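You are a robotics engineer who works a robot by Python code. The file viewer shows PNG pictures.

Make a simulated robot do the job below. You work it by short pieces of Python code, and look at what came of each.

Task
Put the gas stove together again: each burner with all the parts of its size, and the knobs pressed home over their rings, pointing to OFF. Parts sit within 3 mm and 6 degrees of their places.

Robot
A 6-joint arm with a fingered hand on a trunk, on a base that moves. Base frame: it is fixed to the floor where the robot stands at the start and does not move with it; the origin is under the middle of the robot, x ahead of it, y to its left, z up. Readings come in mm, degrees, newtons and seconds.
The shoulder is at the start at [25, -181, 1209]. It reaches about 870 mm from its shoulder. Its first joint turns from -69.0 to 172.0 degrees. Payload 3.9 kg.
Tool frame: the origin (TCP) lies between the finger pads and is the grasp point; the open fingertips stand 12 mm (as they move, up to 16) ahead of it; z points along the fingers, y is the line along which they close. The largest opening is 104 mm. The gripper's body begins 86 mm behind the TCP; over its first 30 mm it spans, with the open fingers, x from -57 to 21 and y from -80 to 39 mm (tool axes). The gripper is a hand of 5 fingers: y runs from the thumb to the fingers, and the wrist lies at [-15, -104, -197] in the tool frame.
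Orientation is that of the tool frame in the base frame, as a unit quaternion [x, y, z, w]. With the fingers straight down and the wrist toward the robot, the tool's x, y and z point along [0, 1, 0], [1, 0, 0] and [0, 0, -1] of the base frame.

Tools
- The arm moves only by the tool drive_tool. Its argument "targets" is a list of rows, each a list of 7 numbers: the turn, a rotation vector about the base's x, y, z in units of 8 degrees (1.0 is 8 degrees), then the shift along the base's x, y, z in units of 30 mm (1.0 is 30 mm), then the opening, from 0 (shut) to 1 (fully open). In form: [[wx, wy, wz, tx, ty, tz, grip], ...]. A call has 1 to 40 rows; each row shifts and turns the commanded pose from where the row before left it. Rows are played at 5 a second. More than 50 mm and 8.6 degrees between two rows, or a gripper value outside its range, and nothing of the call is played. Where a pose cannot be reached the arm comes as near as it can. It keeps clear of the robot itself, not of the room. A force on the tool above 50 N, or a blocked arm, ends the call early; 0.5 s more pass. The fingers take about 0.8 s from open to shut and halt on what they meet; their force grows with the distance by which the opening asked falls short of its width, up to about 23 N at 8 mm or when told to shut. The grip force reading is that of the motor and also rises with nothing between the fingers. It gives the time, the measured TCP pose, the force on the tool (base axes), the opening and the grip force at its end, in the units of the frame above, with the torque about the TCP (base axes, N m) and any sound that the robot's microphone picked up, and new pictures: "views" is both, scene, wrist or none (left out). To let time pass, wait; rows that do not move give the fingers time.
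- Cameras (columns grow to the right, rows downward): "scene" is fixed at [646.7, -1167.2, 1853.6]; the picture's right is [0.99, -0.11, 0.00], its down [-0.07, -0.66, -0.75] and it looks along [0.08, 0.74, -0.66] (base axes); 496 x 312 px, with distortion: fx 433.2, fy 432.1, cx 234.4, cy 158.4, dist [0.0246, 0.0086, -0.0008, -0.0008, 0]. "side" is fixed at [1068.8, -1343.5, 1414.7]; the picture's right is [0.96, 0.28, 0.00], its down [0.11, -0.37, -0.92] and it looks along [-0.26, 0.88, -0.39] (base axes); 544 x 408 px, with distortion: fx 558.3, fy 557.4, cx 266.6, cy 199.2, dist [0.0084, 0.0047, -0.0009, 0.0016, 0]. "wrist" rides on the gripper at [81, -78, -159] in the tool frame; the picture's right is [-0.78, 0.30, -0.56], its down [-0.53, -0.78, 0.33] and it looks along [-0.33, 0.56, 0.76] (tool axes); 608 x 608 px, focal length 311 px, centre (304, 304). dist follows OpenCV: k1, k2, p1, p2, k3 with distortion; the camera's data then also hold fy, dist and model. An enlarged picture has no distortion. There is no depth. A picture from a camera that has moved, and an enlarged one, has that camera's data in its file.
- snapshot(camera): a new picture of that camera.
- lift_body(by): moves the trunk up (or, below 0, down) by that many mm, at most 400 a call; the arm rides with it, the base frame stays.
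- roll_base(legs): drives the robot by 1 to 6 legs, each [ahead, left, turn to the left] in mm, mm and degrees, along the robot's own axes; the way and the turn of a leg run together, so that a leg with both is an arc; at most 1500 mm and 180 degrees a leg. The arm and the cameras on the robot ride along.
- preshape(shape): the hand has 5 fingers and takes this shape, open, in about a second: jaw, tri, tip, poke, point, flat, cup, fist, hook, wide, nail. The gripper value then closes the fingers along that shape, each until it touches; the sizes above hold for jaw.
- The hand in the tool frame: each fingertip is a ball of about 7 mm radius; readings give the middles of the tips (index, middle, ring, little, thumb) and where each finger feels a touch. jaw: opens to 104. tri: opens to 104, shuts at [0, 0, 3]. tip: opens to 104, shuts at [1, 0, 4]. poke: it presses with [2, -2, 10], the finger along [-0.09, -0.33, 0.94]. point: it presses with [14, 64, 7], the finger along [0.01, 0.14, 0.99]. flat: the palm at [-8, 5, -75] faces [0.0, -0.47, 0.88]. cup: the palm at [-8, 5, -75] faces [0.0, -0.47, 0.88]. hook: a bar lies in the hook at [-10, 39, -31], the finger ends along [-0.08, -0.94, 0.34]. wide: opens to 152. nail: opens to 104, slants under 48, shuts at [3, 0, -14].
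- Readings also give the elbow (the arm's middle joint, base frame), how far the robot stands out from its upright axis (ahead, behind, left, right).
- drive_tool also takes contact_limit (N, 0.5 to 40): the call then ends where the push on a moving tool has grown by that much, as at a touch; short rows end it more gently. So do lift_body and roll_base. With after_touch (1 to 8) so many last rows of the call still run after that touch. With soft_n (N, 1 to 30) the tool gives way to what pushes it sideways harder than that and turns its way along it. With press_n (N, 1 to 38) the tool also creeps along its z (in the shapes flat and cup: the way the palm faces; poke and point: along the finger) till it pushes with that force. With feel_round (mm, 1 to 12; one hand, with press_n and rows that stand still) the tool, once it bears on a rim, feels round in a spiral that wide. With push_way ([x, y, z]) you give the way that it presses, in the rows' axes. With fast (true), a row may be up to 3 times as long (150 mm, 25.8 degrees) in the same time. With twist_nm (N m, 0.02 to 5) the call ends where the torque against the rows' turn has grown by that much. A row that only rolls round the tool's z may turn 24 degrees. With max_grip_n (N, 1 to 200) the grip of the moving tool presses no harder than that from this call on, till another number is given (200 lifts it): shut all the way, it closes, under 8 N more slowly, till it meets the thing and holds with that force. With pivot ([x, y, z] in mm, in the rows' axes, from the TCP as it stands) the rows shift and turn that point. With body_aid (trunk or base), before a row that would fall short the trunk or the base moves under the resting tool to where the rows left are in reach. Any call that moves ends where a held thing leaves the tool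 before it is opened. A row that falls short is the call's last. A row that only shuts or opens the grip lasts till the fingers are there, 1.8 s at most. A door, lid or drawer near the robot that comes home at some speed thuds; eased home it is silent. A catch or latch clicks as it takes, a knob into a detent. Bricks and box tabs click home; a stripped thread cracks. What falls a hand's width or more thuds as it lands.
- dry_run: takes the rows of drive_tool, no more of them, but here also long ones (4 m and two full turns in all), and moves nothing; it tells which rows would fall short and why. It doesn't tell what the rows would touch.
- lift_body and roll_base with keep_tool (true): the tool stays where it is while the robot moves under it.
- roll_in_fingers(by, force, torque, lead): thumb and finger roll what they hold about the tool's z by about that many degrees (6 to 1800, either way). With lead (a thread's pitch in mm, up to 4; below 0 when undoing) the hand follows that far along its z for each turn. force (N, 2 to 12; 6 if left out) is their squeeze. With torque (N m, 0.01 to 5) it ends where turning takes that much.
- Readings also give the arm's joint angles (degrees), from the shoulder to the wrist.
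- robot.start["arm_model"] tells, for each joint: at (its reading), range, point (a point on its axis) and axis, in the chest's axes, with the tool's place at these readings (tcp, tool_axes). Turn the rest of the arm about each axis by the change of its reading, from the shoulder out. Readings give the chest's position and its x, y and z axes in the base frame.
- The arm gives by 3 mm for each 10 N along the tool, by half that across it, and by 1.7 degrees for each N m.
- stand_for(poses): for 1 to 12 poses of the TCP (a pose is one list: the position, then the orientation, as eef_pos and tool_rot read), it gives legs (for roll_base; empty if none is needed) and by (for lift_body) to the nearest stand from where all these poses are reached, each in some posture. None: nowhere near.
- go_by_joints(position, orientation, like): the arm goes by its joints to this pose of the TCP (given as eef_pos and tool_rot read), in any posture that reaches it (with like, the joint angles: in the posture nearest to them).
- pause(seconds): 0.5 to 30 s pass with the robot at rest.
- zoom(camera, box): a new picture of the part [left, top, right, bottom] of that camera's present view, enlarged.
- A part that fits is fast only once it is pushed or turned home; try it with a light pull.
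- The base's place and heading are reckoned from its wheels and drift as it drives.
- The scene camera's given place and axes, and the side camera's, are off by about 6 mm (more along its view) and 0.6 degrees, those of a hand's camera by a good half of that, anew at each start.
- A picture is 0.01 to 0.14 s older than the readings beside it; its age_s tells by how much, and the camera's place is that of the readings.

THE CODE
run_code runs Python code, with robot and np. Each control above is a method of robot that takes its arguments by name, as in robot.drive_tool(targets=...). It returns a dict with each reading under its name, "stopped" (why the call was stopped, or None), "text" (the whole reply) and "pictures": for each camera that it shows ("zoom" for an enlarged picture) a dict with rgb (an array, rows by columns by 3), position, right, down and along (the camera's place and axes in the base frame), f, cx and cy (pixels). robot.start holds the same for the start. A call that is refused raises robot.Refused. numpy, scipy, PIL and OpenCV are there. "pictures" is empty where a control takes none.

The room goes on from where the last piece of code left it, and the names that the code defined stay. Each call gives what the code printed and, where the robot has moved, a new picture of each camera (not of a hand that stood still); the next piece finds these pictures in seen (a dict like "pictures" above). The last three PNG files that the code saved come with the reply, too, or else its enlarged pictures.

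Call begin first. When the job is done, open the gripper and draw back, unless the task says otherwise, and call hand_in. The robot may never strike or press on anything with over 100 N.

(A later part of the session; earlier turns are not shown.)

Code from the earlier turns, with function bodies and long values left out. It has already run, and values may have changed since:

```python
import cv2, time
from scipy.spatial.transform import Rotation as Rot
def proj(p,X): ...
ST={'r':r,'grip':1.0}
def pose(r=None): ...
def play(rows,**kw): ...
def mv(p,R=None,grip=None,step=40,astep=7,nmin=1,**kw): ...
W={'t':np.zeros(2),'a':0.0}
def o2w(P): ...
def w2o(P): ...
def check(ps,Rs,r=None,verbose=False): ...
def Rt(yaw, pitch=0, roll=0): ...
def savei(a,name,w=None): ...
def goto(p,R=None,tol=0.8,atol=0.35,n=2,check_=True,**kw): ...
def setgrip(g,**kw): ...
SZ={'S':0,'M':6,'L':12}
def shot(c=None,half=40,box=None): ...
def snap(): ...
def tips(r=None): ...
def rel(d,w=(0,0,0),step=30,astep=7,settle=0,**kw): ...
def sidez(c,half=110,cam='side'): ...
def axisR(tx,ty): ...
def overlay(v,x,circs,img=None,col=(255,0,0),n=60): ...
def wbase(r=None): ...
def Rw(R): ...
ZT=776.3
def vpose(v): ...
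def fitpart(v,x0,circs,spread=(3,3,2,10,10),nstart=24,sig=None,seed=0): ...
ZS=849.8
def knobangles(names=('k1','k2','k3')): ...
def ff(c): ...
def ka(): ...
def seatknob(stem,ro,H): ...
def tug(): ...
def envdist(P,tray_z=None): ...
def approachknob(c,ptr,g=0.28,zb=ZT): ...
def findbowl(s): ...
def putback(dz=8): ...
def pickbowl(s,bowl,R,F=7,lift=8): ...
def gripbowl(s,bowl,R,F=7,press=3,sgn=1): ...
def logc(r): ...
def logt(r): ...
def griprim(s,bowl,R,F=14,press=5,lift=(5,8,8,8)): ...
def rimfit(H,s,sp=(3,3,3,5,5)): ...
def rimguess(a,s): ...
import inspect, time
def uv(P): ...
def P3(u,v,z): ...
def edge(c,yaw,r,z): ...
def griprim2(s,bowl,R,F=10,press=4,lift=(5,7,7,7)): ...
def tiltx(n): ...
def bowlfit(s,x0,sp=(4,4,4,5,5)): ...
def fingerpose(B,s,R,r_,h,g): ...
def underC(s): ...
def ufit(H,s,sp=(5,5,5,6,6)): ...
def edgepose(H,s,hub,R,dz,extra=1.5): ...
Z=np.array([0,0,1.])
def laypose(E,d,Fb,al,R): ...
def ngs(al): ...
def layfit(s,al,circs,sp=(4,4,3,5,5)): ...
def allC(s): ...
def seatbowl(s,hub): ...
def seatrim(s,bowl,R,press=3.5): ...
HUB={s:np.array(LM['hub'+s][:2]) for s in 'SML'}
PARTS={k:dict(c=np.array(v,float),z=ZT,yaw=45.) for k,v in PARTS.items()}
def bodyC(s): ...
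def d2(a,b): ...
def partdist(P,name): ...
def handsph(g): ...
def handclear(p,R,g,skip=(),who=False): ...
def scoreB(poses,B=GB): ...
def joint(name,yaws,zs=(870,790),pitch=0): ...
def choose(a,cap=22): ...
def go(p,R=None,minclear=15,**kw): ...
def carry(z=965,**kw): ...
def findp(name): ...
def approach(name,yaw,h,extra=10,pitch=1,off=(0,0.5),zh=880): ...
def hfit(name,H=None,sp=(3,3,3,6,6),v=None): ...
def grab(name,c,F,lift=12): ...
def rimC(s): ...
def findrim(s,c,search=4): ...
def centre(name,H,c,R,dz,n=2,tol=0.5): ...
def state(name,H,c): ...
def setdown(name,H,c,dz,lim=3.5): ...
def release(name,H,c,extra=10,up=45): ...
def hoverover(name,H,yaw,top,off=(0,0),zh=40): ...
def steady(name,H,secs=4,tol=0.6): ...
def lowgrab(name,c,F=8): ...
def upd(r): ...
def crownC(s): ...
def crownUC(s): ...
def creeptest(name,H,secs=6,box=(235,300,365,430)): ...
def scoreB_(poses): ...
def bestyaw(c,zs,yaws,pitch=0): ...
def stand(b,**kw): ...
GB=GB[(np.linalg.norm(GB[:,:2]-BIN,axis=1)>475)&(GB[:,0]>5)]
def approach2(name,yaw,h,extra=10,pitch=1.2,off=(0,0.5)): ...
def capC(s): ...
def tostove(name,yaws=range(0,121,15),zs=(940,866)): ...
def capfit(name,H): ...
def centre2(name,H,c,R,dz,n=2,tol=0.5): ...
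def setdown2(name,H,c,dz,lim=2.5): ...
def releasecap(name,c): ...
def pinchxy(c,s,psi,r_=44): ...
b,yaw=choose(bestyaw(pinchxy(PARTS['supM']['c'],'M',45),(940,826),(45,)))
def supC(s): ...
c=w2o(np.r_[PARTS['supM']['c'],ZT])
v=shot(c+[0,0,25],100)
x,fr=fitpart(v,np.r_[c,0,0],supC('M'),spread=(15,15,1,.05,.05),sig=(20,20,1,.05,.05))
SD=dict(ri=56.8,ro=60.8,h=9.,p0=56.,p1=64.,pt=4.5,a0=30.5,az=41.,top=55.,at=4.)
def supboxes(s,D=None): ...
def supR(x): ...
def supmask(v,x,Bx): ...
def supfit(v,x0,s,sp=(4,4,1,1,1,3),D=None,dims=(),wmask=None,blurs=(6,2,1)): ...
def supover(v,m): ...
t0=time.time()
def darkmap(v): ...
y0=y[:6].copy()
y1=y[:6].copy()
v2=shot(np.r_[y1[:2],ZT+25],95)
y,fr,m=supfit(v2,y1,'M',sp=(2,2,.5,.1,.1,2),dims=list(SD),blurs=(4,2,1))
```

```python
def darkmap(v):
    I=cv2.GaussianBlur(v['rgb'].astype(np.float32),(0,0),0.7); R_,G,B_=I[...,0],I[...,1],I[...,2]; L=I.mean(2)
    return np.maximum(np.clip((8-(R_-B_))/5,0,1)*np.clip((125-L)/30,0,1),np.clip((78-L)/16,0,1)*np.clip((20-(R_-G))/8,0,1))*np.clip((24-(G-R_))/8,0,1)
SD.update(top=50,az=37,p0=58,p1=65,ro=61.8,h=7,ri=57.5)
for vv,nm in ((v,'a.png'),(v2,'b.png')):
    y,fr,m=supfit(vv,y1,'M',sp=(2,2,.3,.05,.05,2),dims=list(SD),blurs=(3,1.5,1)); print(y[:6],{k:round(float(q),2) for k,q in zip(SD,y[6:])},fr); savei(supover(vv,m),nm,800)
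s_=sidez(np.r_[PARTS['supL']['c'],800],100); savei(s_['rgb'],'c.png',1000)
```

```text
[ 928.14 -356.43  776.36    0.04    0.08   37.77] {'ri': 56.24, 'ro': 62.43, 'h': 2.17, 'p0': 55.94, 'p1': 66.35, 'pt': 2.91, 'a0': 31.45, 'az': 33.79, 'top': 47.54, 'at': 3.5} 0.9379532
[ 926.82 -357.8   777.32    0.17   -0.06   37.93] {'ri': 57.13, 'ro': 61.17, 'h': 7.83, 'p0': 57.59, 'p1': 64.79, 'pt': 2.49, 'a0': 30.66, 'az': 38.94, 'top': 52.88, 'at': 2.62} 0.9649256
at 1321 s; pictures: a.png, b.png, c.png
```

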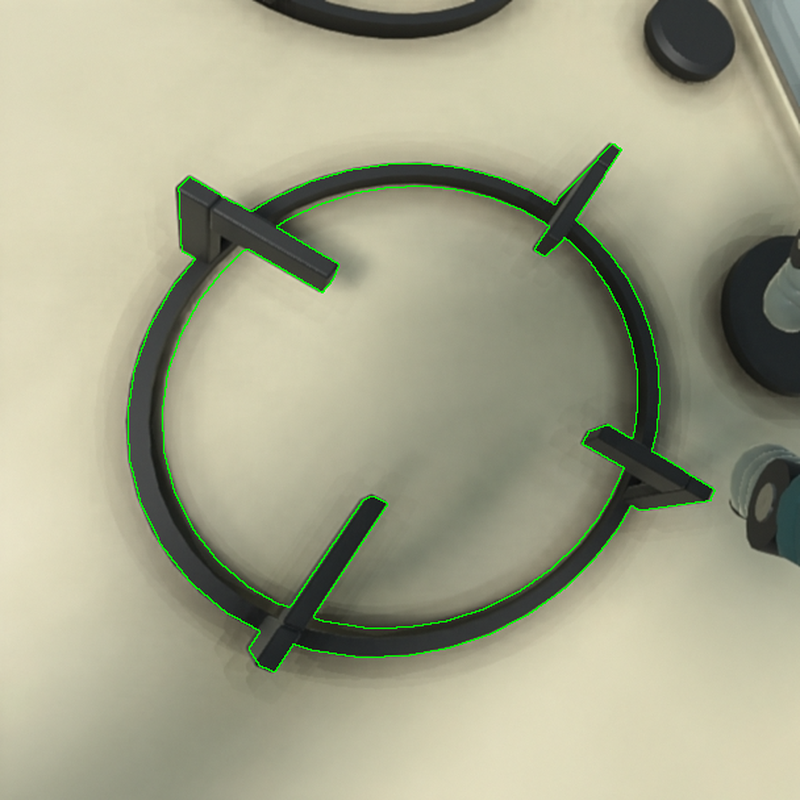

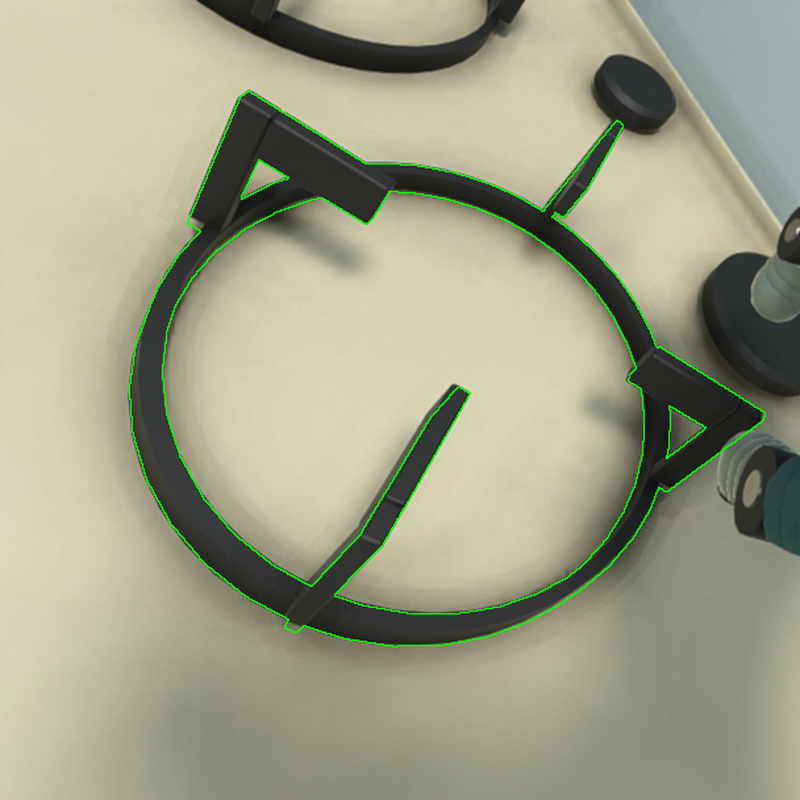

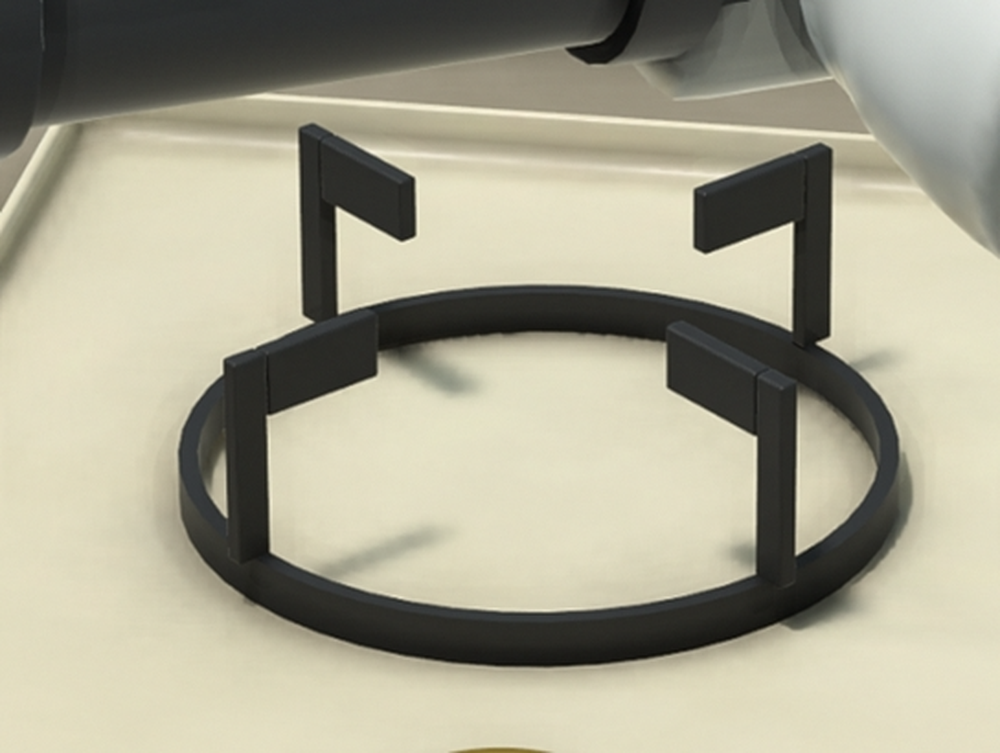

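```python
SD=dict(ri=56.9,ro=60.7,h=9.5,p0=57.2,p1=64.8,pt=3.4,a0=30.7,az=41,top=54.3,at=3.4)
def handmask(v):
    """True where the picture is not hidden by the hand"""
    p,R=vpose(v); S=handsph(max(0,ST['r']['finger_gap'])/104)[:-1]; S=np.vstack([S,[[0,-42,-70,24],[-10,-40,-110,40],[5,0,-90,24]]]); n=v['rgb'].shape[0]; m=np.ones((n,n),np.uint8); P=p+S[:,:3]@R.T
    for q,rr,u in zip(P,S[:,3],proj(v,P)):
        z=(q-v['position'])@v['along']
        if z>20: cv2.circle(m,(int(u[0]),int(u[1])),int((rr+3)*v['f']/z*1.1),0,-1)
    return m>0
def supshot(s,x0,sp=(4,4,.7,.1,.1,3),blurs=(5,2,1),name='a.png',onst=False):
    snap(); x0=np.array(x0,float); v=shot(x0[:3]+supR(x0)@[0,0,22],80+SZ[s]); wm=handmask(v); y,fr,m=supfit(v,x0,s,sp=sp,wmask=wm,blurs=blurs)
    img=supover(v,m); img[~wm]=img[~wm]//2+40
    if name: savei(img,name,700)
    p,R=vpose(v); Rs=supR(y); tl=np.degrees(np.arccos(Rs[2,2]))
    print('t',ST['r']['time_s'],'sup',y,'fr %.2f'%fr,'tilt %.1f low %.1f'%(tl,y[2]-(60.8+SZ[s])*np.sin(np.radians(tl))),'in tool',(y[:3]-p)@R); return dict(x=y,ct=(y[:3]-p)@R,Rt=R.T@Rs,nt=R.T@Rs[:,2],v=v,fr=fr)
def suppinch(s,S,psi0,rr=44,h=47):
    """bring the open fingers round the arm whose direction suits heading psi0 (odometry frame)"""
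    for dz,n,tol in ((22,1,1),(0,2,0.8)):
        for i in range(n+1):
            x=S['x']; psi=x[5]+90*np.round((psi0-x[5])/90); R=Rt(psi,0); p=np.r_[pinchxy(x,s,psi,rr),x[2]+h+3.4+dz]
            e=p-vpose(S['v'])[0]
            if i>0 and (np.linalg.norm(e)<tol or i==n): break
            r=mv(p,R,step=20 if dz else 6,contact_limit=3) if i==0 else rel(e*0.9)
            if r['stopped']: raise RuntimeError(r['stopped'])
            S=supshot(s,S['x'],sp=(3,3,.7,.1,.1,2))
        print('err',e)
    return S
setgrip(0.2); r=goto(w2o(np.r_[pinchxy(PARTS['supM']['c'],'M',43),870]),Rw(Rt(43,0)),n=0)
S=supshot('M',np.r_[927.3,-357,ZT,0,0,37.8]); S=suppinch('M',S,38)
s_=sidez(np.r_[PARTS['supM']['c'],810],100); savei(s_['rgb'],'c.png',700)
```

```text
t 1323.0 sup [ 925.97 -357.45  776.36    0.24   -0.25   37.9 ] fr 0.88 tilt 0.3 low 776.0 in tool [ 54.2  -11.44  93.71]
t 1324.5 sup [ 928.1  -357.55  774.87    0.46   -0.28   37.86] fr 0.94 tilt 0.5 low 774.2 in tool [48.51  1.81 72.02]
err [ 2.62 -0.09  0.26]
t 1325.8 sup [ 927.38 -357.93  775.11    0.69   -0.33   37.95] fr 0.94 tilt 0.8 low 774.2 in tool [49.39  0.32 49.32]
t 1326.4 sup [ 927.75 -357.16  774.9     0.7    -0.34   37.87] fr 0.94 tilt 0.8 low 774.0 in tool [49.59 -0.   49.67]
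err [ 0.01 -0.11  1.04]
at 1326 s; pictures: scene, wrist, side, a.png, c.png
```

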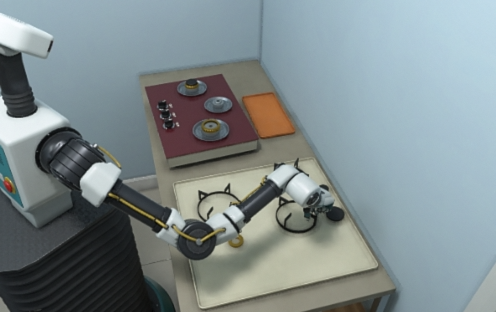

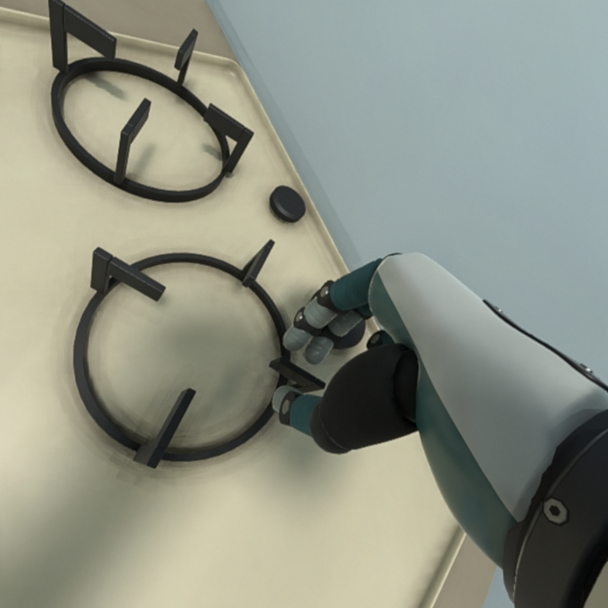

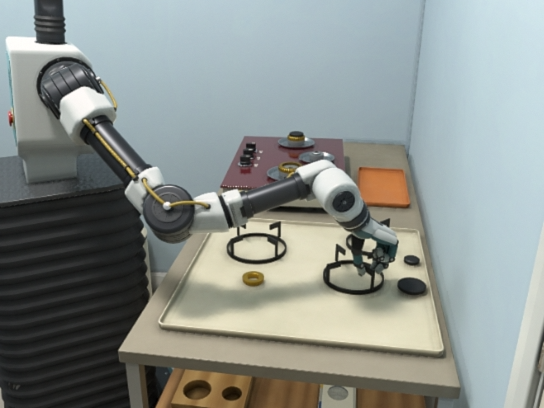

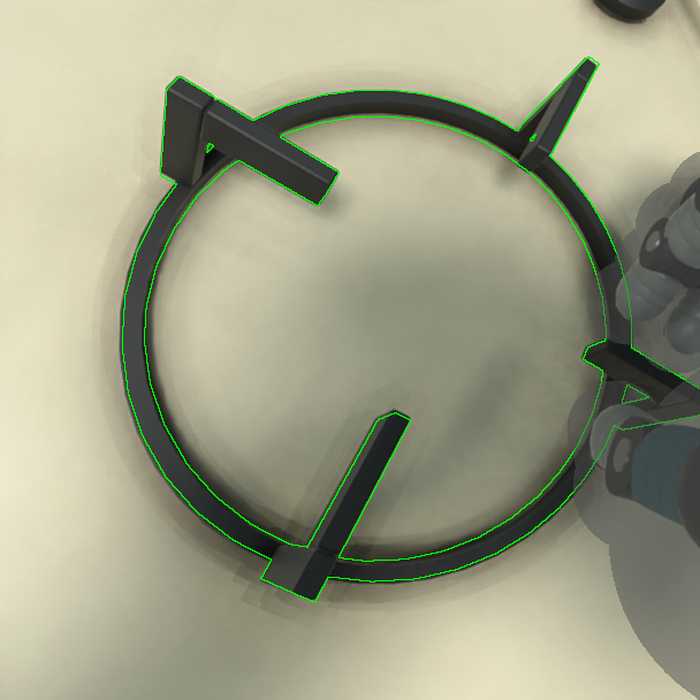

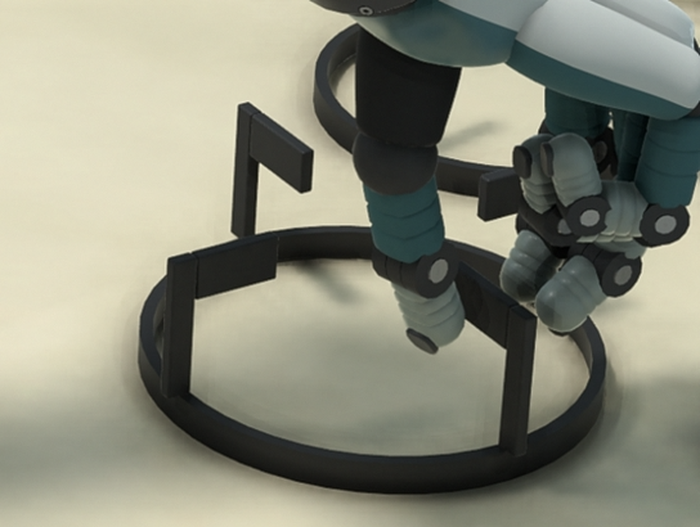

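```python
def supheld(s,S,sp=(4,4,4,5,5,3),name='a.png',blurs=(6,2.5,1)):
    p,R=pose(); Rs=R@S['Rt']; t=tiltx(Rs[:,2]); Rz=axisR(*t).T@Rs; yaw=np.degrees(np.arctan2(Rz[1,0],Rz[0,0]))
    return supshot(s,np.r_[p+R@S['ct'],t,yaw],sp=sp,blurs=blurs,name=name)
r=play([[0]*6+[0.0]]*5,max_grip_n=20); logt(r); S=supheld('M',S)
for i in range(4):
    r=rel((0,0,6),step=3); logt(r); S=supheld('M',S)
s_=sidez(np.r_[PARTS['supM']['c'],815],100); savei(s_['rgb'],'c.png',700)
```

```text
z 825.4 F [-0.7, -0.8, 0.5] gap 0.0 gf 20.2 [[9.7, 6.0, 5.7], [-8.3, 7.2, 3.1], [0.1, -7.3, 3.3]] touch [[10.1, 2.0, 4.9], [-9.1, 2.1, 3.2], [-0.2, -1.8, 3.1]] None
t 1328.3 sup [ 927.41 -356.97  774.67    0.99   -0.36   39.47] fr 0.95 tilt 1.1 low 773.4 in tool [49.89 -0.49 49.85]
z 831.8 F [0.0, 0.3, -1.5] gap 0.0 gf 19.7 [[4.0, 6.1, 5.2], [-9.8, 7.3, 3.1], [-0.8, -6.0, 3.0]] touch [[3.4, 1.5, 5.1], [-10.6, 1.6, 4.0], [-0.4, -1.9, 3.0]] None
t 1329.0 sup [ 928.9  -359.39  779.59   -2.09   -1.07   38.4 ] fr 0.90 tilt 2.4 low 776.9 in tool [46.11 -0.5  51.18]
z 837.7 F [1.0, 0.2, -0.9] gap 0.0 gf 19.7 [[6.3, 5.9, 5.3], [-8.1, 5.9, 3.8], [0.4, -6.9, 3.7]] touch [[6.2, 1.9, 3.8], [-8.7, 1.8, 2.4], [-0.1, -2.0, 2.7]] None
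t 1329.8 sup [ 931.41 -361.29  782.89   -5.5    -2.8    36.33] fr 0.94 tilt 6.2 low 775.7 in tool [42.88  0.37 53.6 ]
z 844.3 F [-0.3, 0.4, -0.3] gap 0.0 gf 20.2 [[8.0, 5.2, 5.7], [-10.6, 7.3, 2.8], [-1.5, -6.6, 3.0]] touch [[7.8, 1.4, 3.9], [-9.6, 2.9, 2.9], [-1.1, -2.6, 2.9]] None
t 1330.7 sup [ 928.06 -368.87  789.16   -9.58   -4.91   40.66] fr 0.78 tilt 10.8 low 776.7 in tool [39.53 -6.92 55.29]
z 849.5 F [-0.5, -0.4, -2.6] gap 0.0 gf 20.1 [[11.0, 3.6, 4.2], [-10.6, 7.3, 2.8], [-0.8, -8.2, 2.8]] touch [[9.5, 0.0, 4.1], [-10.2, 3.5, 3.0], [0.1, -3.0, 3.8]] None
t 1331.5 sup [ 924.78 -368.8   793.3    -8.32   -5.26   46.61] fr 0.92 tilt 9.8 low 781.9 in tool [39.31 -9.39 56.05]
at 1332 s; pictures: scene, wrist, side, a.png, c.png
```

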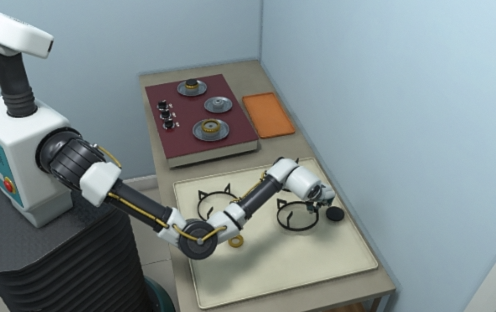

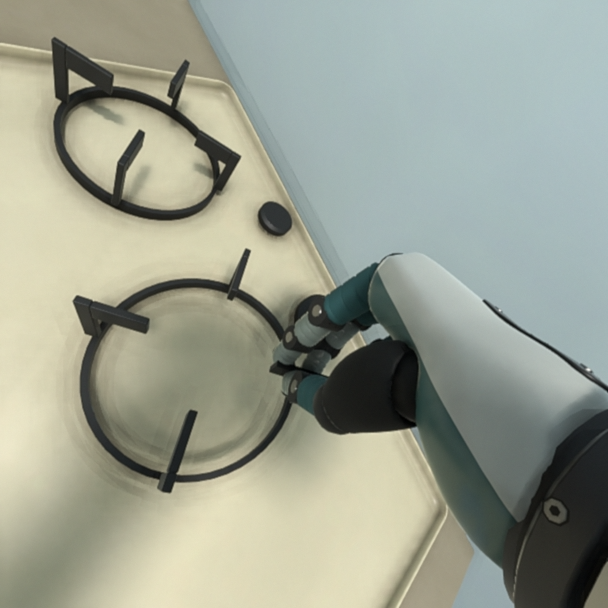

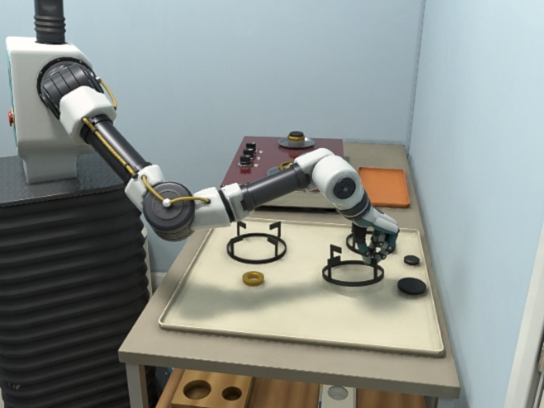

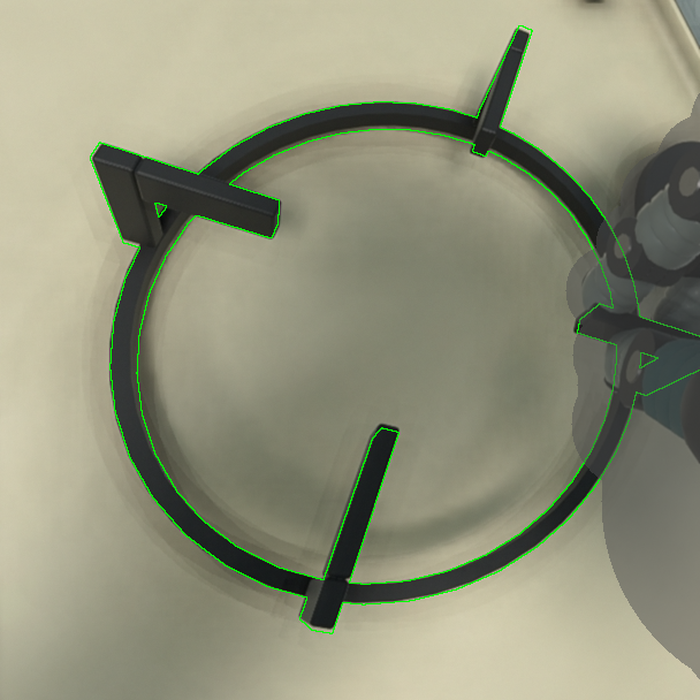

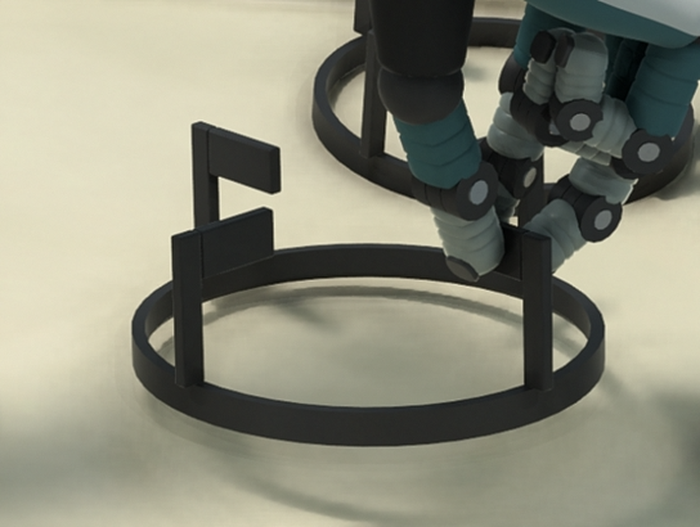

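```python
for i in range(5):
    r=upd(robot.pause(seconds=1.5)); logt(r); S=supheld('M',S)
```

```text
z 849.4 F [-0.4, 0.6, -1.3] gap 0.0 gf 19.7 [[1.5, 7.0, 3.7], [-10.5, 5.6, 3.5], [-1.5, -7.0, 2.6]] touch [[0.9, 1.9, 4.1], [-7.9, 1.8, 3.2], [-0.8, -3.8, 2.6]] None
t 1333.0 sup [ 935.39 -367.96  782.82   -6.26  -12.28   47.3 ] fr 0.59 tilt 13.8 low 766.9 in tool [36.17  0.44 66.57]
z 849.5 F [-0.4, -1.0, -2.2] gap 0.0 gf 20.5 [[9.2, 3.1, 3.8], [-6.2, 9.3, 4.2], [-3.9, -6.9, 3.6]] touch [[7.7, -0.9, 4.4], [-7.9, 3.2, 4.3], [-2.5, -2.0, 2.4]] None
t 1334.5 sup [ 938.86 -370.66  762.37  -11.15   -8.49   47.04] fr 0.35 tilt 14.0 low 746.2 in tool [31.66  1.54 87.08]
z 849.6 F [-0.3, 0.6, -1.5] gap 0.0 gf 20.4 [[9.4, 4.3, 4.2], [-11.7, 7.8, 4.5], [-2.2, -6.9, 2.9]] touch [[9.5, 0.4, 4.7], [-12.4, 4.1, 3.2], [-0.9, -1.1, 3.9]] None
t 1336.0 sup [ 936.58 -370.44  769.98   -6.93   -7.01   48.63] fr 0.57 tilt 9.9 low 758.5 in tool [33.08  0.08 79.62]
z 849.5 F [0.3, 0.6, -0.9] gap 0.0 gf 19.7 [[7.6, 7.5, 4.9], [-9.2, 3.0, 1.3], [6.9, -5.0, 2.8]] touch [[9.3, 5.3, 4.6], [-8.6, -1.3, 2.9], [5.1, -0.4, 3.0]] None
t 1337.5 sup [ 941.95 -367.91  757.38   -5.83   -7.66   48.11] fr 0.12 tilt 9.6 low 746.2 in tool [32.12  5.55 92.04]
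z 849.3 F [0.0, 0.3, -0.9] gap 0.0 gf 20.4 [[7.8, 0.9, 2.7], [-8.2, 10.0, 4.5], [-9.3, -5.0, 1.5]] touch [[6.8, -2.5, 2.7], [-9.9, 6.4, 3.6], [-6.0, -0.5, 1.5]] None
t 1339.0 sup [ 945.07 -370.96  745.58  -12.19   -8.15   48.09] fr 0.35 tilt 14.7 low 728.7 in tool [ 27.43   6.16 103.7 ]
at 1339 s; pictures: scene, wrist, side, a.png
```

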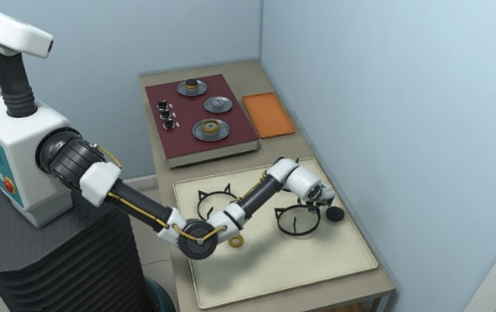

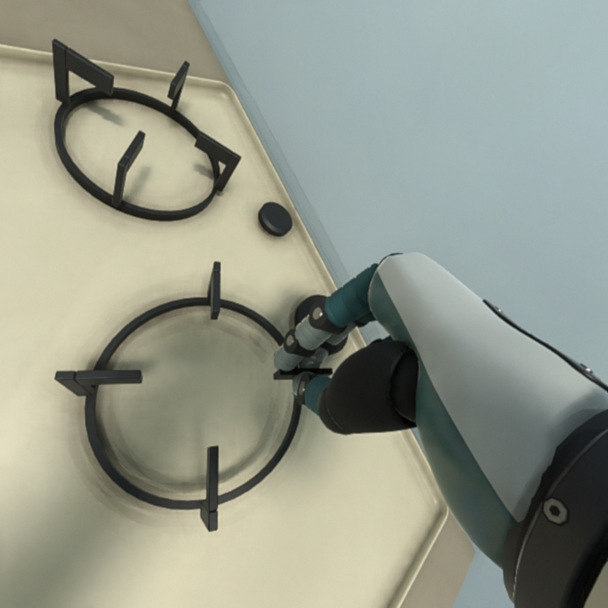

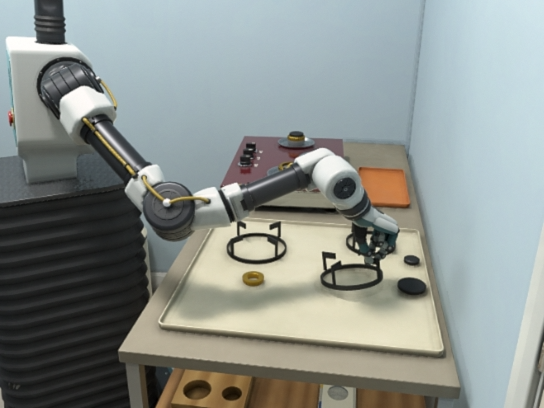

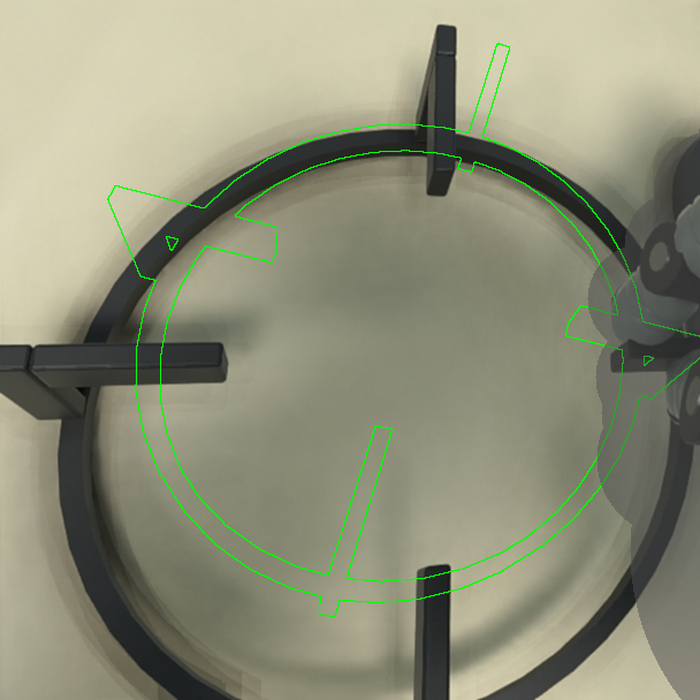

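```python
r=rel((0,0,-22),step=5); logt(r); r=play([[0]*6+[0.2]]*5); logt(r); r=rel((0,0,25),step=8)
def supsearch(s,c,z=ZT):
    snap(); v=shot(np.r_[c[:2],z+22],105+SZ[s]); Dm=cv2.GaussianBlur(darkmap(v),(0,0),2); wm=handmask(v); d=SZ[s]; best=[]
    Dm=Dm*wm+0.5*(~wm); t=np.linspace(0,2*np.pi,60,endpoint=False); ring=np.c_[np.cos(t)*(58.8+d),np.sin(t)*(58.8+d),np.full(60,5)]
    def sc_(P): u=proj(v,P); n=Dm.shape[0]; u=np.clip(u,0,n-1).astype(int); return Dm[u[:,1],u[:,0]].mean()
    _,cx,cy=max((sc_(ring+[c[0]+i,c[1]+j,z]),c[0]+i,c[1]+j) for i in np.arange(-36,37,2.) for j in np.arange(-36,37,2.))
    def arms(a): return np.array([[cx+r_*np.cos(np.radians(a+90*j)),cy+r_*np.sin(np.radians(a+90*j)),z+48] for j in range(4) for r_ in np.linspace(34+d,62+d,8)])
    _,a=max((sc_(arms(a)),a) for a in np.arange(0,90,1.5)); return supshot(s,np.r_[cx,cy,z,0,0,a])
S=supsearch('M',np.array([927,-357.])); print(o2w(S['x'][:3]))
```

```text
z 829.4 F [-1.0, -0.2, -0.3] gap 0.0 gf 19.6 [[7.8, 4.8, 4.6], [-11.7, 8.3, 4.0], [-2.8, -7.2, 2.9]] touch [[8.4, 1.1, 3.9], [-11.9, 3.6, 4.3], [-1.9, -3.0, 2.2]] None
z 829.8 F [0.0, -1.6, 0.3] gap 21.9 gf 0.0 [[9.3, 17.3, 4.6], [-8.8, 17.8, 3.9], [-0.5, -19.5, 3.4]] touch [] None
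t 1343.5 sup [ 922.78 -359.67  775.02    0.33   -0.36   43.76] fr 0.94 tilt 0.5 low 774.4 in tool [49.78 -4.79 77.29]
[ 924.23 -279.05  775.02]
at 1344 s; pictures: scene, wrist, side, a.png
```

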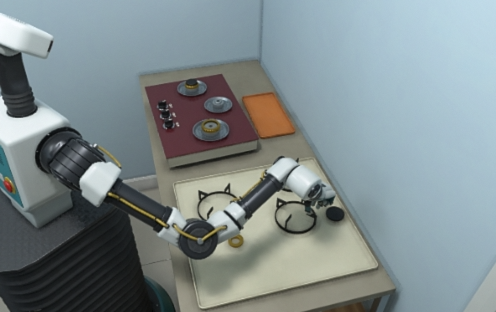

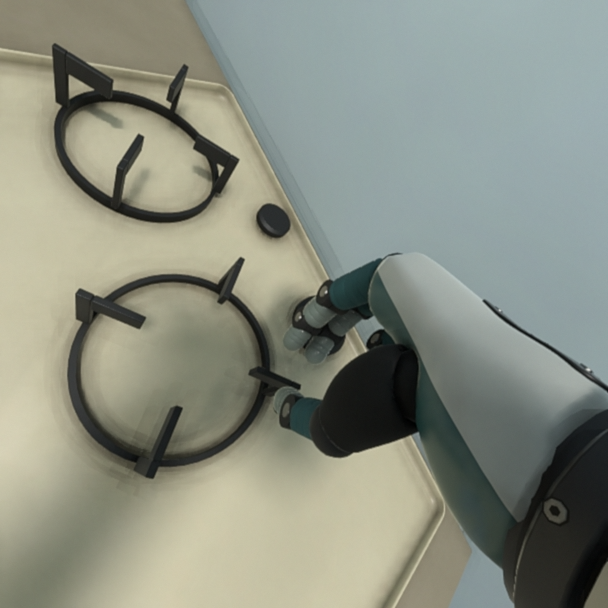

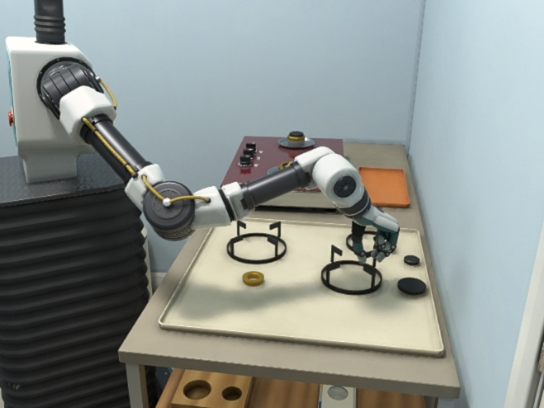

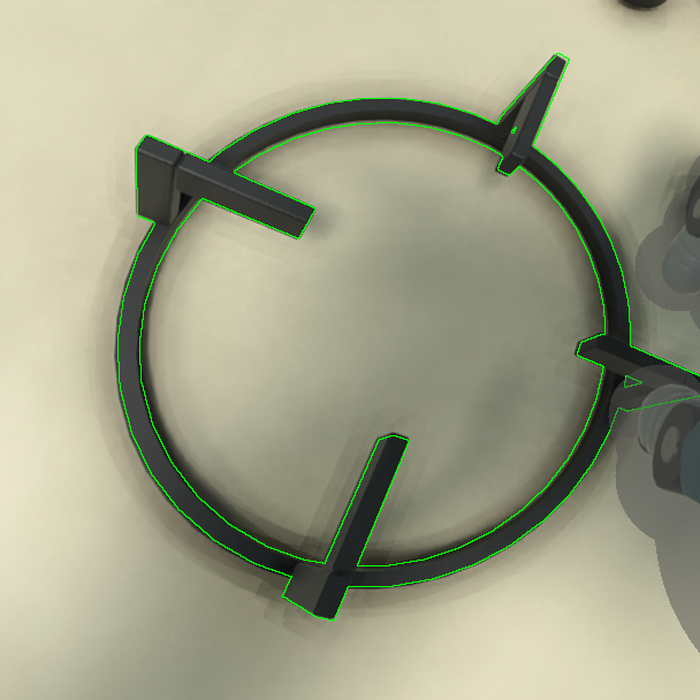

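```python
S=suppinch('M',S,43,rr=46)
r=play([[0]*6+[0.0]]*5,max_grip_n=12); logt(r); S=supheld('M',S)
for i in range(5):
    r=rel((0,0,6),step=3); logt(r); S=supheld('M',S)
for i in range(3):
    r=upd(robot.pause(seconds=2)); logt(r); S=supheld('M',S)
```

```text
t 1344.3 sup [ 923.31 -359.8   776.14    0.38   -0.46   43.79] fr 0.93 tilt 0.6 low 775.5 in tool [52.66  0.1  70.65]
err [-0.38  0.55  1.76]
t 1345.5 sup [ 923.8  -358.83  775.68    0.49   -0.51   43.95] fr 0.91 tilt 0.7 low 774.9 in tool [52.51 -0.58 51.57]
t 1346.1 sup [ 922.95 -359.02  773.98    0.62   -0.4    43.97] fr 0.95 tilt 0.7 low 773.1 in tool [52.2  -0.18 50.32]
err [-0.16  0.11  0.07]
z 826.8 F [0.1, 0.1, 0.1] gap 0.0 gf 11.9 [[9.1, 2.7, 3.9], [-9.6, 4.5, 3.2], [-1.7, -11.4, 3.7]] touch [[8.8, -2.1, 3.8], [-9.9, -0.7, 3.1], [-0.6, -5.8, 3.2]] None
t 1348.1 sup [ 920.01 -363.03  774.39    0.62   -0.54   46.08] fr 0.94 tilt 0.8 low 773.4 in tool [51.3  -4.6  49.73]
z 830.8 F [0.1, -0.6, -1.2] gap 0.0 gf 11.6 [[9.1, 2.7, 3.9], [-9.6, 4.5, 3.2], [-1.7, -11.4, 3.7]] touch [[8.4, -1.7, 3.7], [-9.5, -1.3, 3.0], [0.2, -6.4, 3.1]] None
t 1348.8 sup [ 921.55 -364.37  779.71   -1.43   -1.64   46.51] fr 0.93 tilt 2.2 low 777.2 in tool [49.37 -5.53 51.52]
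z 837.7 F [0.0, -1.1, -1.5] gap 0.0 gf 12.1 [[9.1, 2.7, 3.9], [-9.6, 4.5, 3.2], [-1.7, -11.4, 3.7]] touch [[9.2, -2.4, 3.5], [-9.4, -0.9, 2.8], [-0.2, -6.5, 3.6]] None
t 1349.5 sup [ 921.47 -366.56  783.91   -4.59   -3.47   46.61] fr 0.89 tilt 5.8 low 777.2 in tool [46.42 -6.5  53.38]
z 843.7 F [1.4, 0.8, -1.9] gap 0.0 gf 12.1 [[9.1, 2.7, 3.9], [-9.6, 4.5, 3.2], [-1.7, -11.4, 3.7]] touch [[9.8, -1.4, 3.6], [-9.5, -1.8, 2.9], [-0.2, -5.3, 2.9]] None
t 1350.3 sup [ 925.28 -370.73  786.97   -6.89   -6.1    46.42] fr 0.91 tilt 9.2 low 776.3 in tool [43.18 -6.4  56.22]
z 850.0 F [-0.2, 0.1, -2.2] gap 0.0 gf 12.0 [[9.1, 2.7, 3.9], [-9.6, 4.5, 3.2], [-1.7, -11.4, 3.7]] touch [[8.7, -2.4, 3.2], [-10.4, -1.0, 2.9], [-0.2, -5.7, 2.7]] None
t 1351.1 sup [ 926.47 -373.12  790.26   -9.08   -8.11   46.57] fr 0.92 tilt 12.2 low 776.2 in tool [40.34 -6.59 58.23]
z 856.0 F [-0.1, -0.3, -1.5] gap 0.0 gf 11.7 [[9.1, 2.7, 3.9], [-9.6, 4.5, 3.2], [-1.7, -11.4, 3.7]] touch [[9.1, -2.5, 4.5], [-9.8, -0.9, 2.9], [0.7, -6.0, 2.6]] None
t 1352.0 sup [ 926.76 -374.52  794.57  -11.1   -10.22   46.54] fr 0.90 tilt 15.1 low 777.2 in tool [36.92 -6.46 61.11]
z 856.2 F [-0.3, 0.2, -0.8] gap 0.0 gf 12.0 [[9.1, 2.7, 3.9], [-8.6, 3.9, 4.0], [-1.7, -11.4, 3.7]] touch [[8.9, -1.7, 3.8], [-9.6, -1.1, 3.7], [-0.8, -5.4, 3.1]] None
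t 1354.0 sup [ 928.35 -374.82  793.01  -10.94  -10.95   46.86] fr 0.93 tilt 15.5 low 775.2 in tool [36.48 -5.94 61.28]
z 856.2 F [0.6, -0.3, -1.4] gap 0.0 gf 12.2 [[9.1, 2.7, 3.9], [-8.6, 3.9, 4.0], [-1.7, -11.4, 3.7]] touch [[9.3, -1.9, 3.7], [-9.3, -0.9, 3.2], [0.5, -6.8, 2.6]] None
t 1356.0 sup [ 928.26 -374.81  792.61  -11.    -10.69   46.78] fr 0.90 tilt 15.3 low 774.9 in tool [36.53 -6.01 61.67]
z 856.2 F [0.1, 0.7, -1.2] gap 0.0 gf 11.5 [[9.1, 2.7, 3.9], [-8.6, 3.9, 4.0], [-1.7, -11.4, 3.7]] touch [[9.1, -2.2, 3.6], [-10.2, -1.7, 2.7], [0.5, -6.2, 3.4]] None
t 1358.0 sup [ 928.43 -374.7   792.49  -10.74  -10.97   47.04] fr 0.88 tilt 15.4 low 774.8 in tool [36.48 -5.82 61.79]
at 1358 s; pictures: scene, wrist, side, a.png
```

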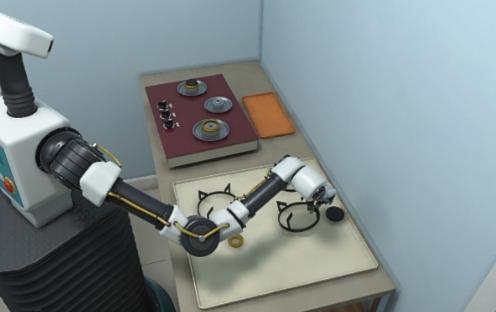

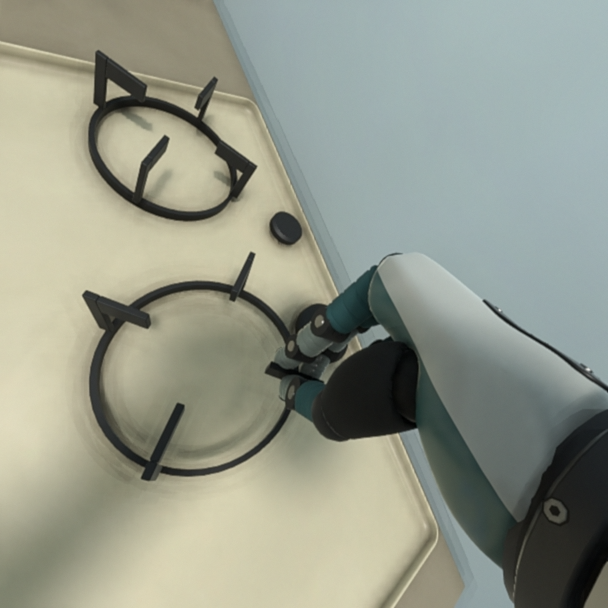

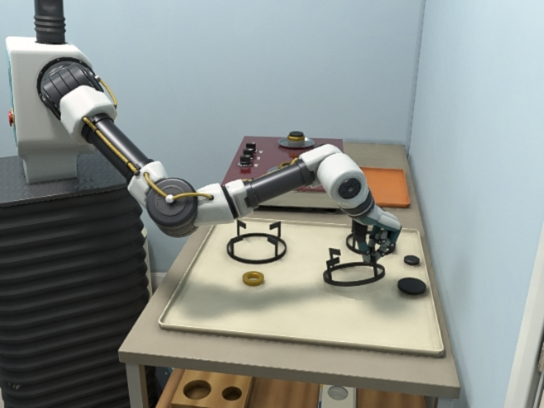

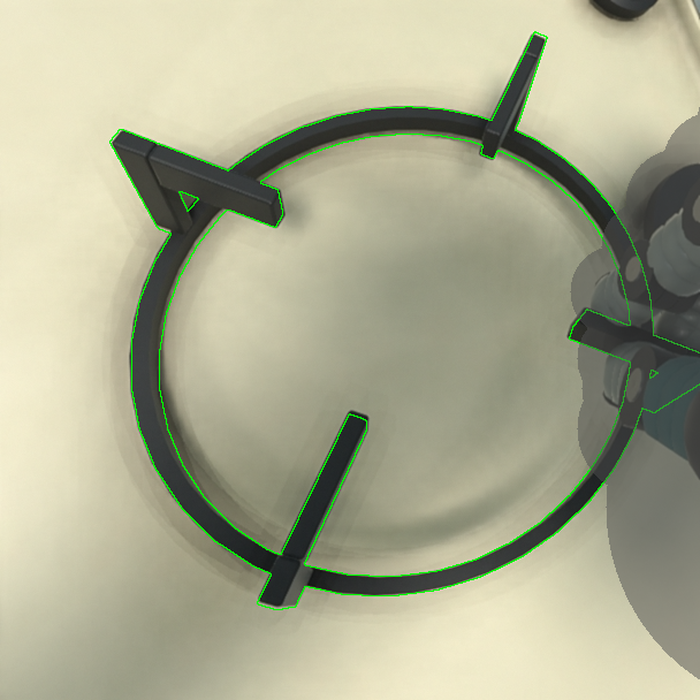

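```python
def lowedge(S,s):
    p,R=pose(); c=p+R@S['ct']; n=R@S['nt']; d=n*[1,1,0]; d/=np.linalg.norm(d); e=np.cross(np.cross(n,d),n); e/=np.linalg.norm(e)
    return c+e*(60.8+SZ[s]),d
def pivot(E,axis,ang,step=2.5,**kw):
    p0,R0=pose(); n=max(1,int(np.ceil(abs(ang)/step))); rows=[]; pp=p0
    for k in range(1,n+1):
        Q=Rot.from_rotvec(axis*np.radians(ang*k/n)).as_matrix(); p=E+Q@(p0-E); rows.append(list(axis*ang/n/8)+list((p-pp)/30)+[ST['grip']]); pp=p
    return play(rows,**kw)
E,d=lowedge(S,'M'); ax=np.cross(Z,d); p0,R0=pose(); Q=Rot.from_rotvec(ax*np.radians(22)).as_matrix()
print(E,d); check([E+Q@(p0-E),E+Q@(p0-E)+[0,0,130]],[Q@R0,Q@R0],verbose=True)
r=pivot(E,ax,22); logt(r); S=supheld('M',S)
r=rel((0,0,10),step=3); logt(r); S=supheld('M',S)
for i in range(2):
    r=upd(robot.pause(seconds=4)); logt(r); S=supheld('M',S)
s_=sidez(np.r_[PARTS['supM']['c'],830],120); savei(s_['rgb'],'c.png',700)
```

```text
[ 883.11 -330.66  776.67] [-0.72  0.69  0.  ]
[ 932. -372.  888.] err 0.0 margin 41 clear 63 [ 23.  44.   0.  98.  29. -74. -10.]
[ 932. -372. 1018.] err 0.0 margin 23 clear 76 [ 39.  47.   0. 101.  35. -92. -12.]
z 887.9 F [0.2, -0.1, -1.5] gap 0.0 gf 12.1 [[9.1, 2.7, 3.9], [-8.1, 3.6, 2.7], [-0.3, -10.9, 3.5]] touch [[9.6, -1.9, 3.8], [-8.1, 0.1, 1.8], [-0.4, -4.6, 2.4]] None
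t 1360.5 sup [ 918.92 -365.94  816.22  -26.2   -25.86   47.4 ] fr 0.90 tilt 36.8 low 776.2 in tool [37.52 -7.07 61.2 ]
z 899.7 F [0.4, 0.5, -1.9] gap 0.0 gf 12.4 [[9.1, 2.7, 3.9], [-8.2, 3.9, 1.8], [-0.3, -10.9, 3.5]] touch [[9.6, -2.6, 4.4], [-7.8, 0.6, 1.5], [0.0, -5.4, 3.4]] None
t 1361.6 sup [ 919.76 -366.37  827.74  -26.99  -26.89   47.34] fr 0.91 tilt 38.1 low 786.5 in tool [36.21 -6.97 61.94]
z 899.2 F [0.8, -0.7, -1.8] gap 0.0 gf 11.7 [[10.4, 3.4, 4.9], [-8.2, 3.9, 1.8], [-0.4, -9.9, 3.0]] touch [[9.8, -0.5, 3.7], [-8.6, -1.0, 1.6], [1.2, -5.3, 3.2]] None
t 1365.6 sup [ 920.79 -366.22  826.48  -28.23  -26.47   44.9 ] fr 0.89 tilt 38.7 low 784.7 in tool [35.97 -5.83 62.86]
z 899.2 F [-0.2, 0.3, -1.8] gap 0.0 gf 11.7 [[9.1, 3.8, 4.0], [-10.3, 3.9, 1.6], [-0.4, -9.9, 3.0]] touch [[8.8, -0.8, 4.6], [-10.0, -1.4, 1.7], [-0.3, -4.3, 3.1]] None
t 1369.6 sup [ 922.37 -367.7   826.52  -29.25  -27.14   44.4 ] fr 0.90 tilt 39.9 low 783.7 in tool [33.89 -5.72 63.6 ]
at 1370 s; pictures: scene, wrist, side, a.png, c.png
```

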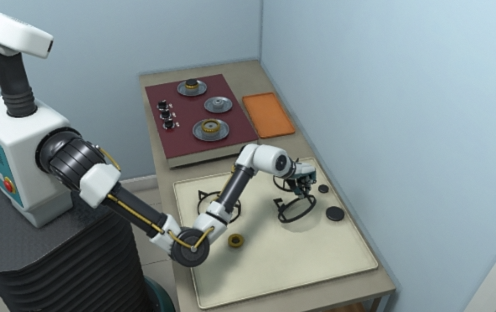

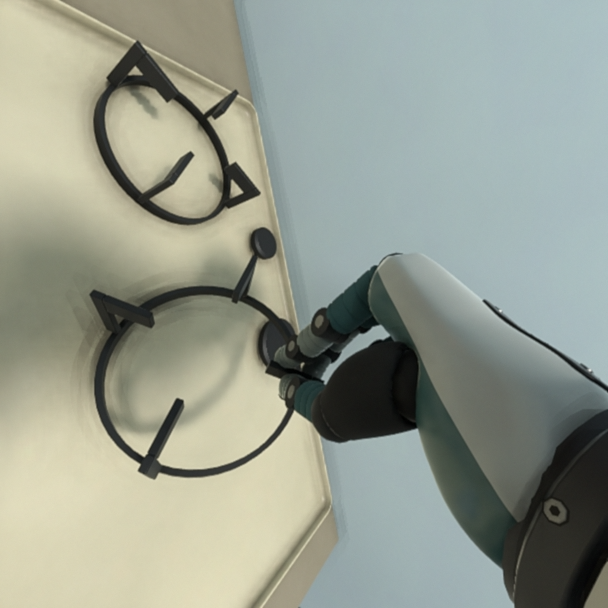

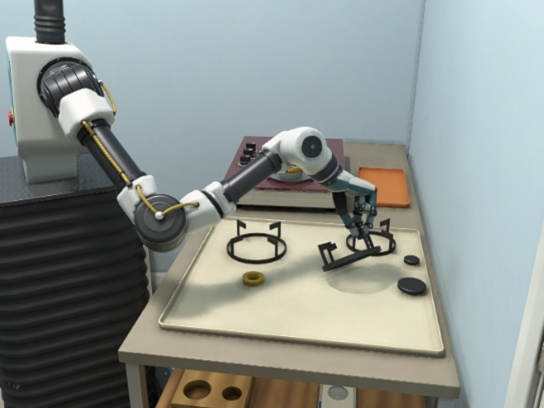

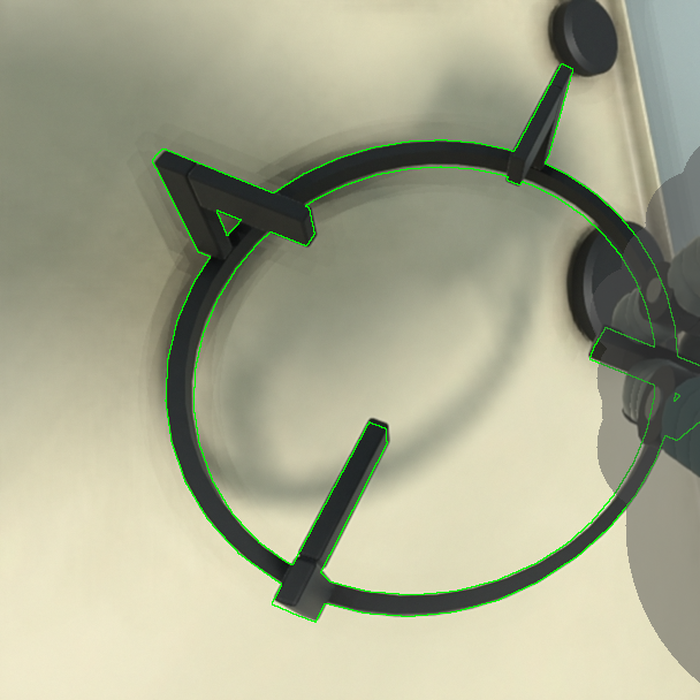

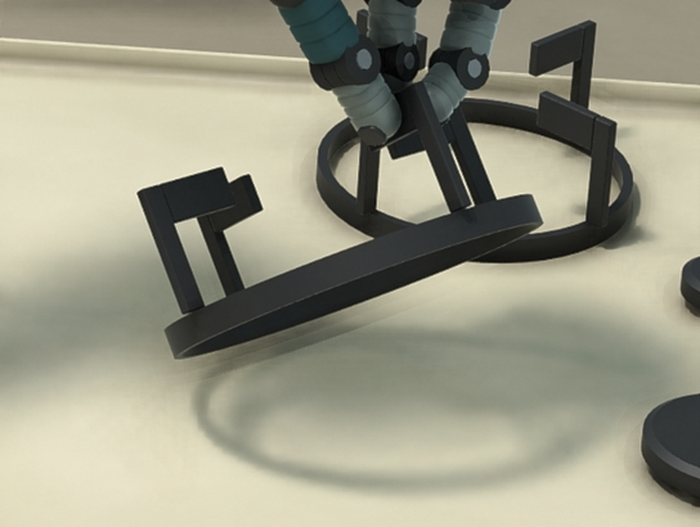

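```python
def pads(S,s):
    p,R=pose(); T=(((tips()[[0,1,4]]-p)@R)-S['ct'])@S['Rt']; return [(round(float(np.hypot(t[0],t[1])-SZ[s]),1),round(float(t[2]),1)) for t in T]
print(pads(S,'M'))
def layposes(S,s,psi,tilts=((39,22),(20,8),(2,-5)),hover=(90,)):
    """poses (world) for laying the support down round its bowl: (tilt, hand roll)"""
    a=np.radians(psi+90); d=np.array([np.cos(a),np.sin(a),0]); E=np.r_[HUB[s],ZS]+d*(60.8+SZ[s]); out=[]
    for k,(al,ro) in enumerate(tilts):
        al=np.radians(al); e=d*np.cos(al)-Z*np.sin(al); n=d*np.sin(al)+Z*np.cos(al); F=E-e*(60.8+46+2*SZ[s])+n*47
        R=Rot.from_rotvec(np.cross(Z,d)*np.radians(ro)).as_matrix()@Rt(psi,0); p=F-R@[0,-3,3.4]
        if k==0: out+=[(p+[0,0,h],R) for h in hover]
        out.append((p,R))
    return out
PS=layposes(S,'M',55.5); print([np.round(p) for p,R in PS])
sc_,q=scoreB(PS,GB); b,_=choose((sc_,np.full(len(GB),55.5),q)); print([(np.round(GB[i,:3]).tolist(),round(sc_[i])) for i in np.argsort(-sc_)[:5]])
cur=wbase(); p,R=pose(); pw=o2w(p); print(cur,pw)
```

```text
[(37.0, 49.1), (55.9, 45.4), (45.7, 46.8)]
[array([ 640.,  427., 1054.]), array([640., 427., 964.]), array([668., 408., 938.]), array([686., 395., 904.])]
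choose [ 193. -220.   90.] score 23 yaw 55 [ 47.  29.   0.  72.  13. -80.  25.]
[([30.0, -67.0, 70.0], 25), ([94.0, -164.0, 80.0], 25), ([84.0, -94.0, 70.0], 24), ([34.0, -101.0, 80.0], 24), ([188.0, -186.0, 80.0], 24)]
[ 205.26 -258.27   40.74] [ 934.09 -289.24  899.2 ]
at 1370 s; pictures: none, as the robot has not moved
```

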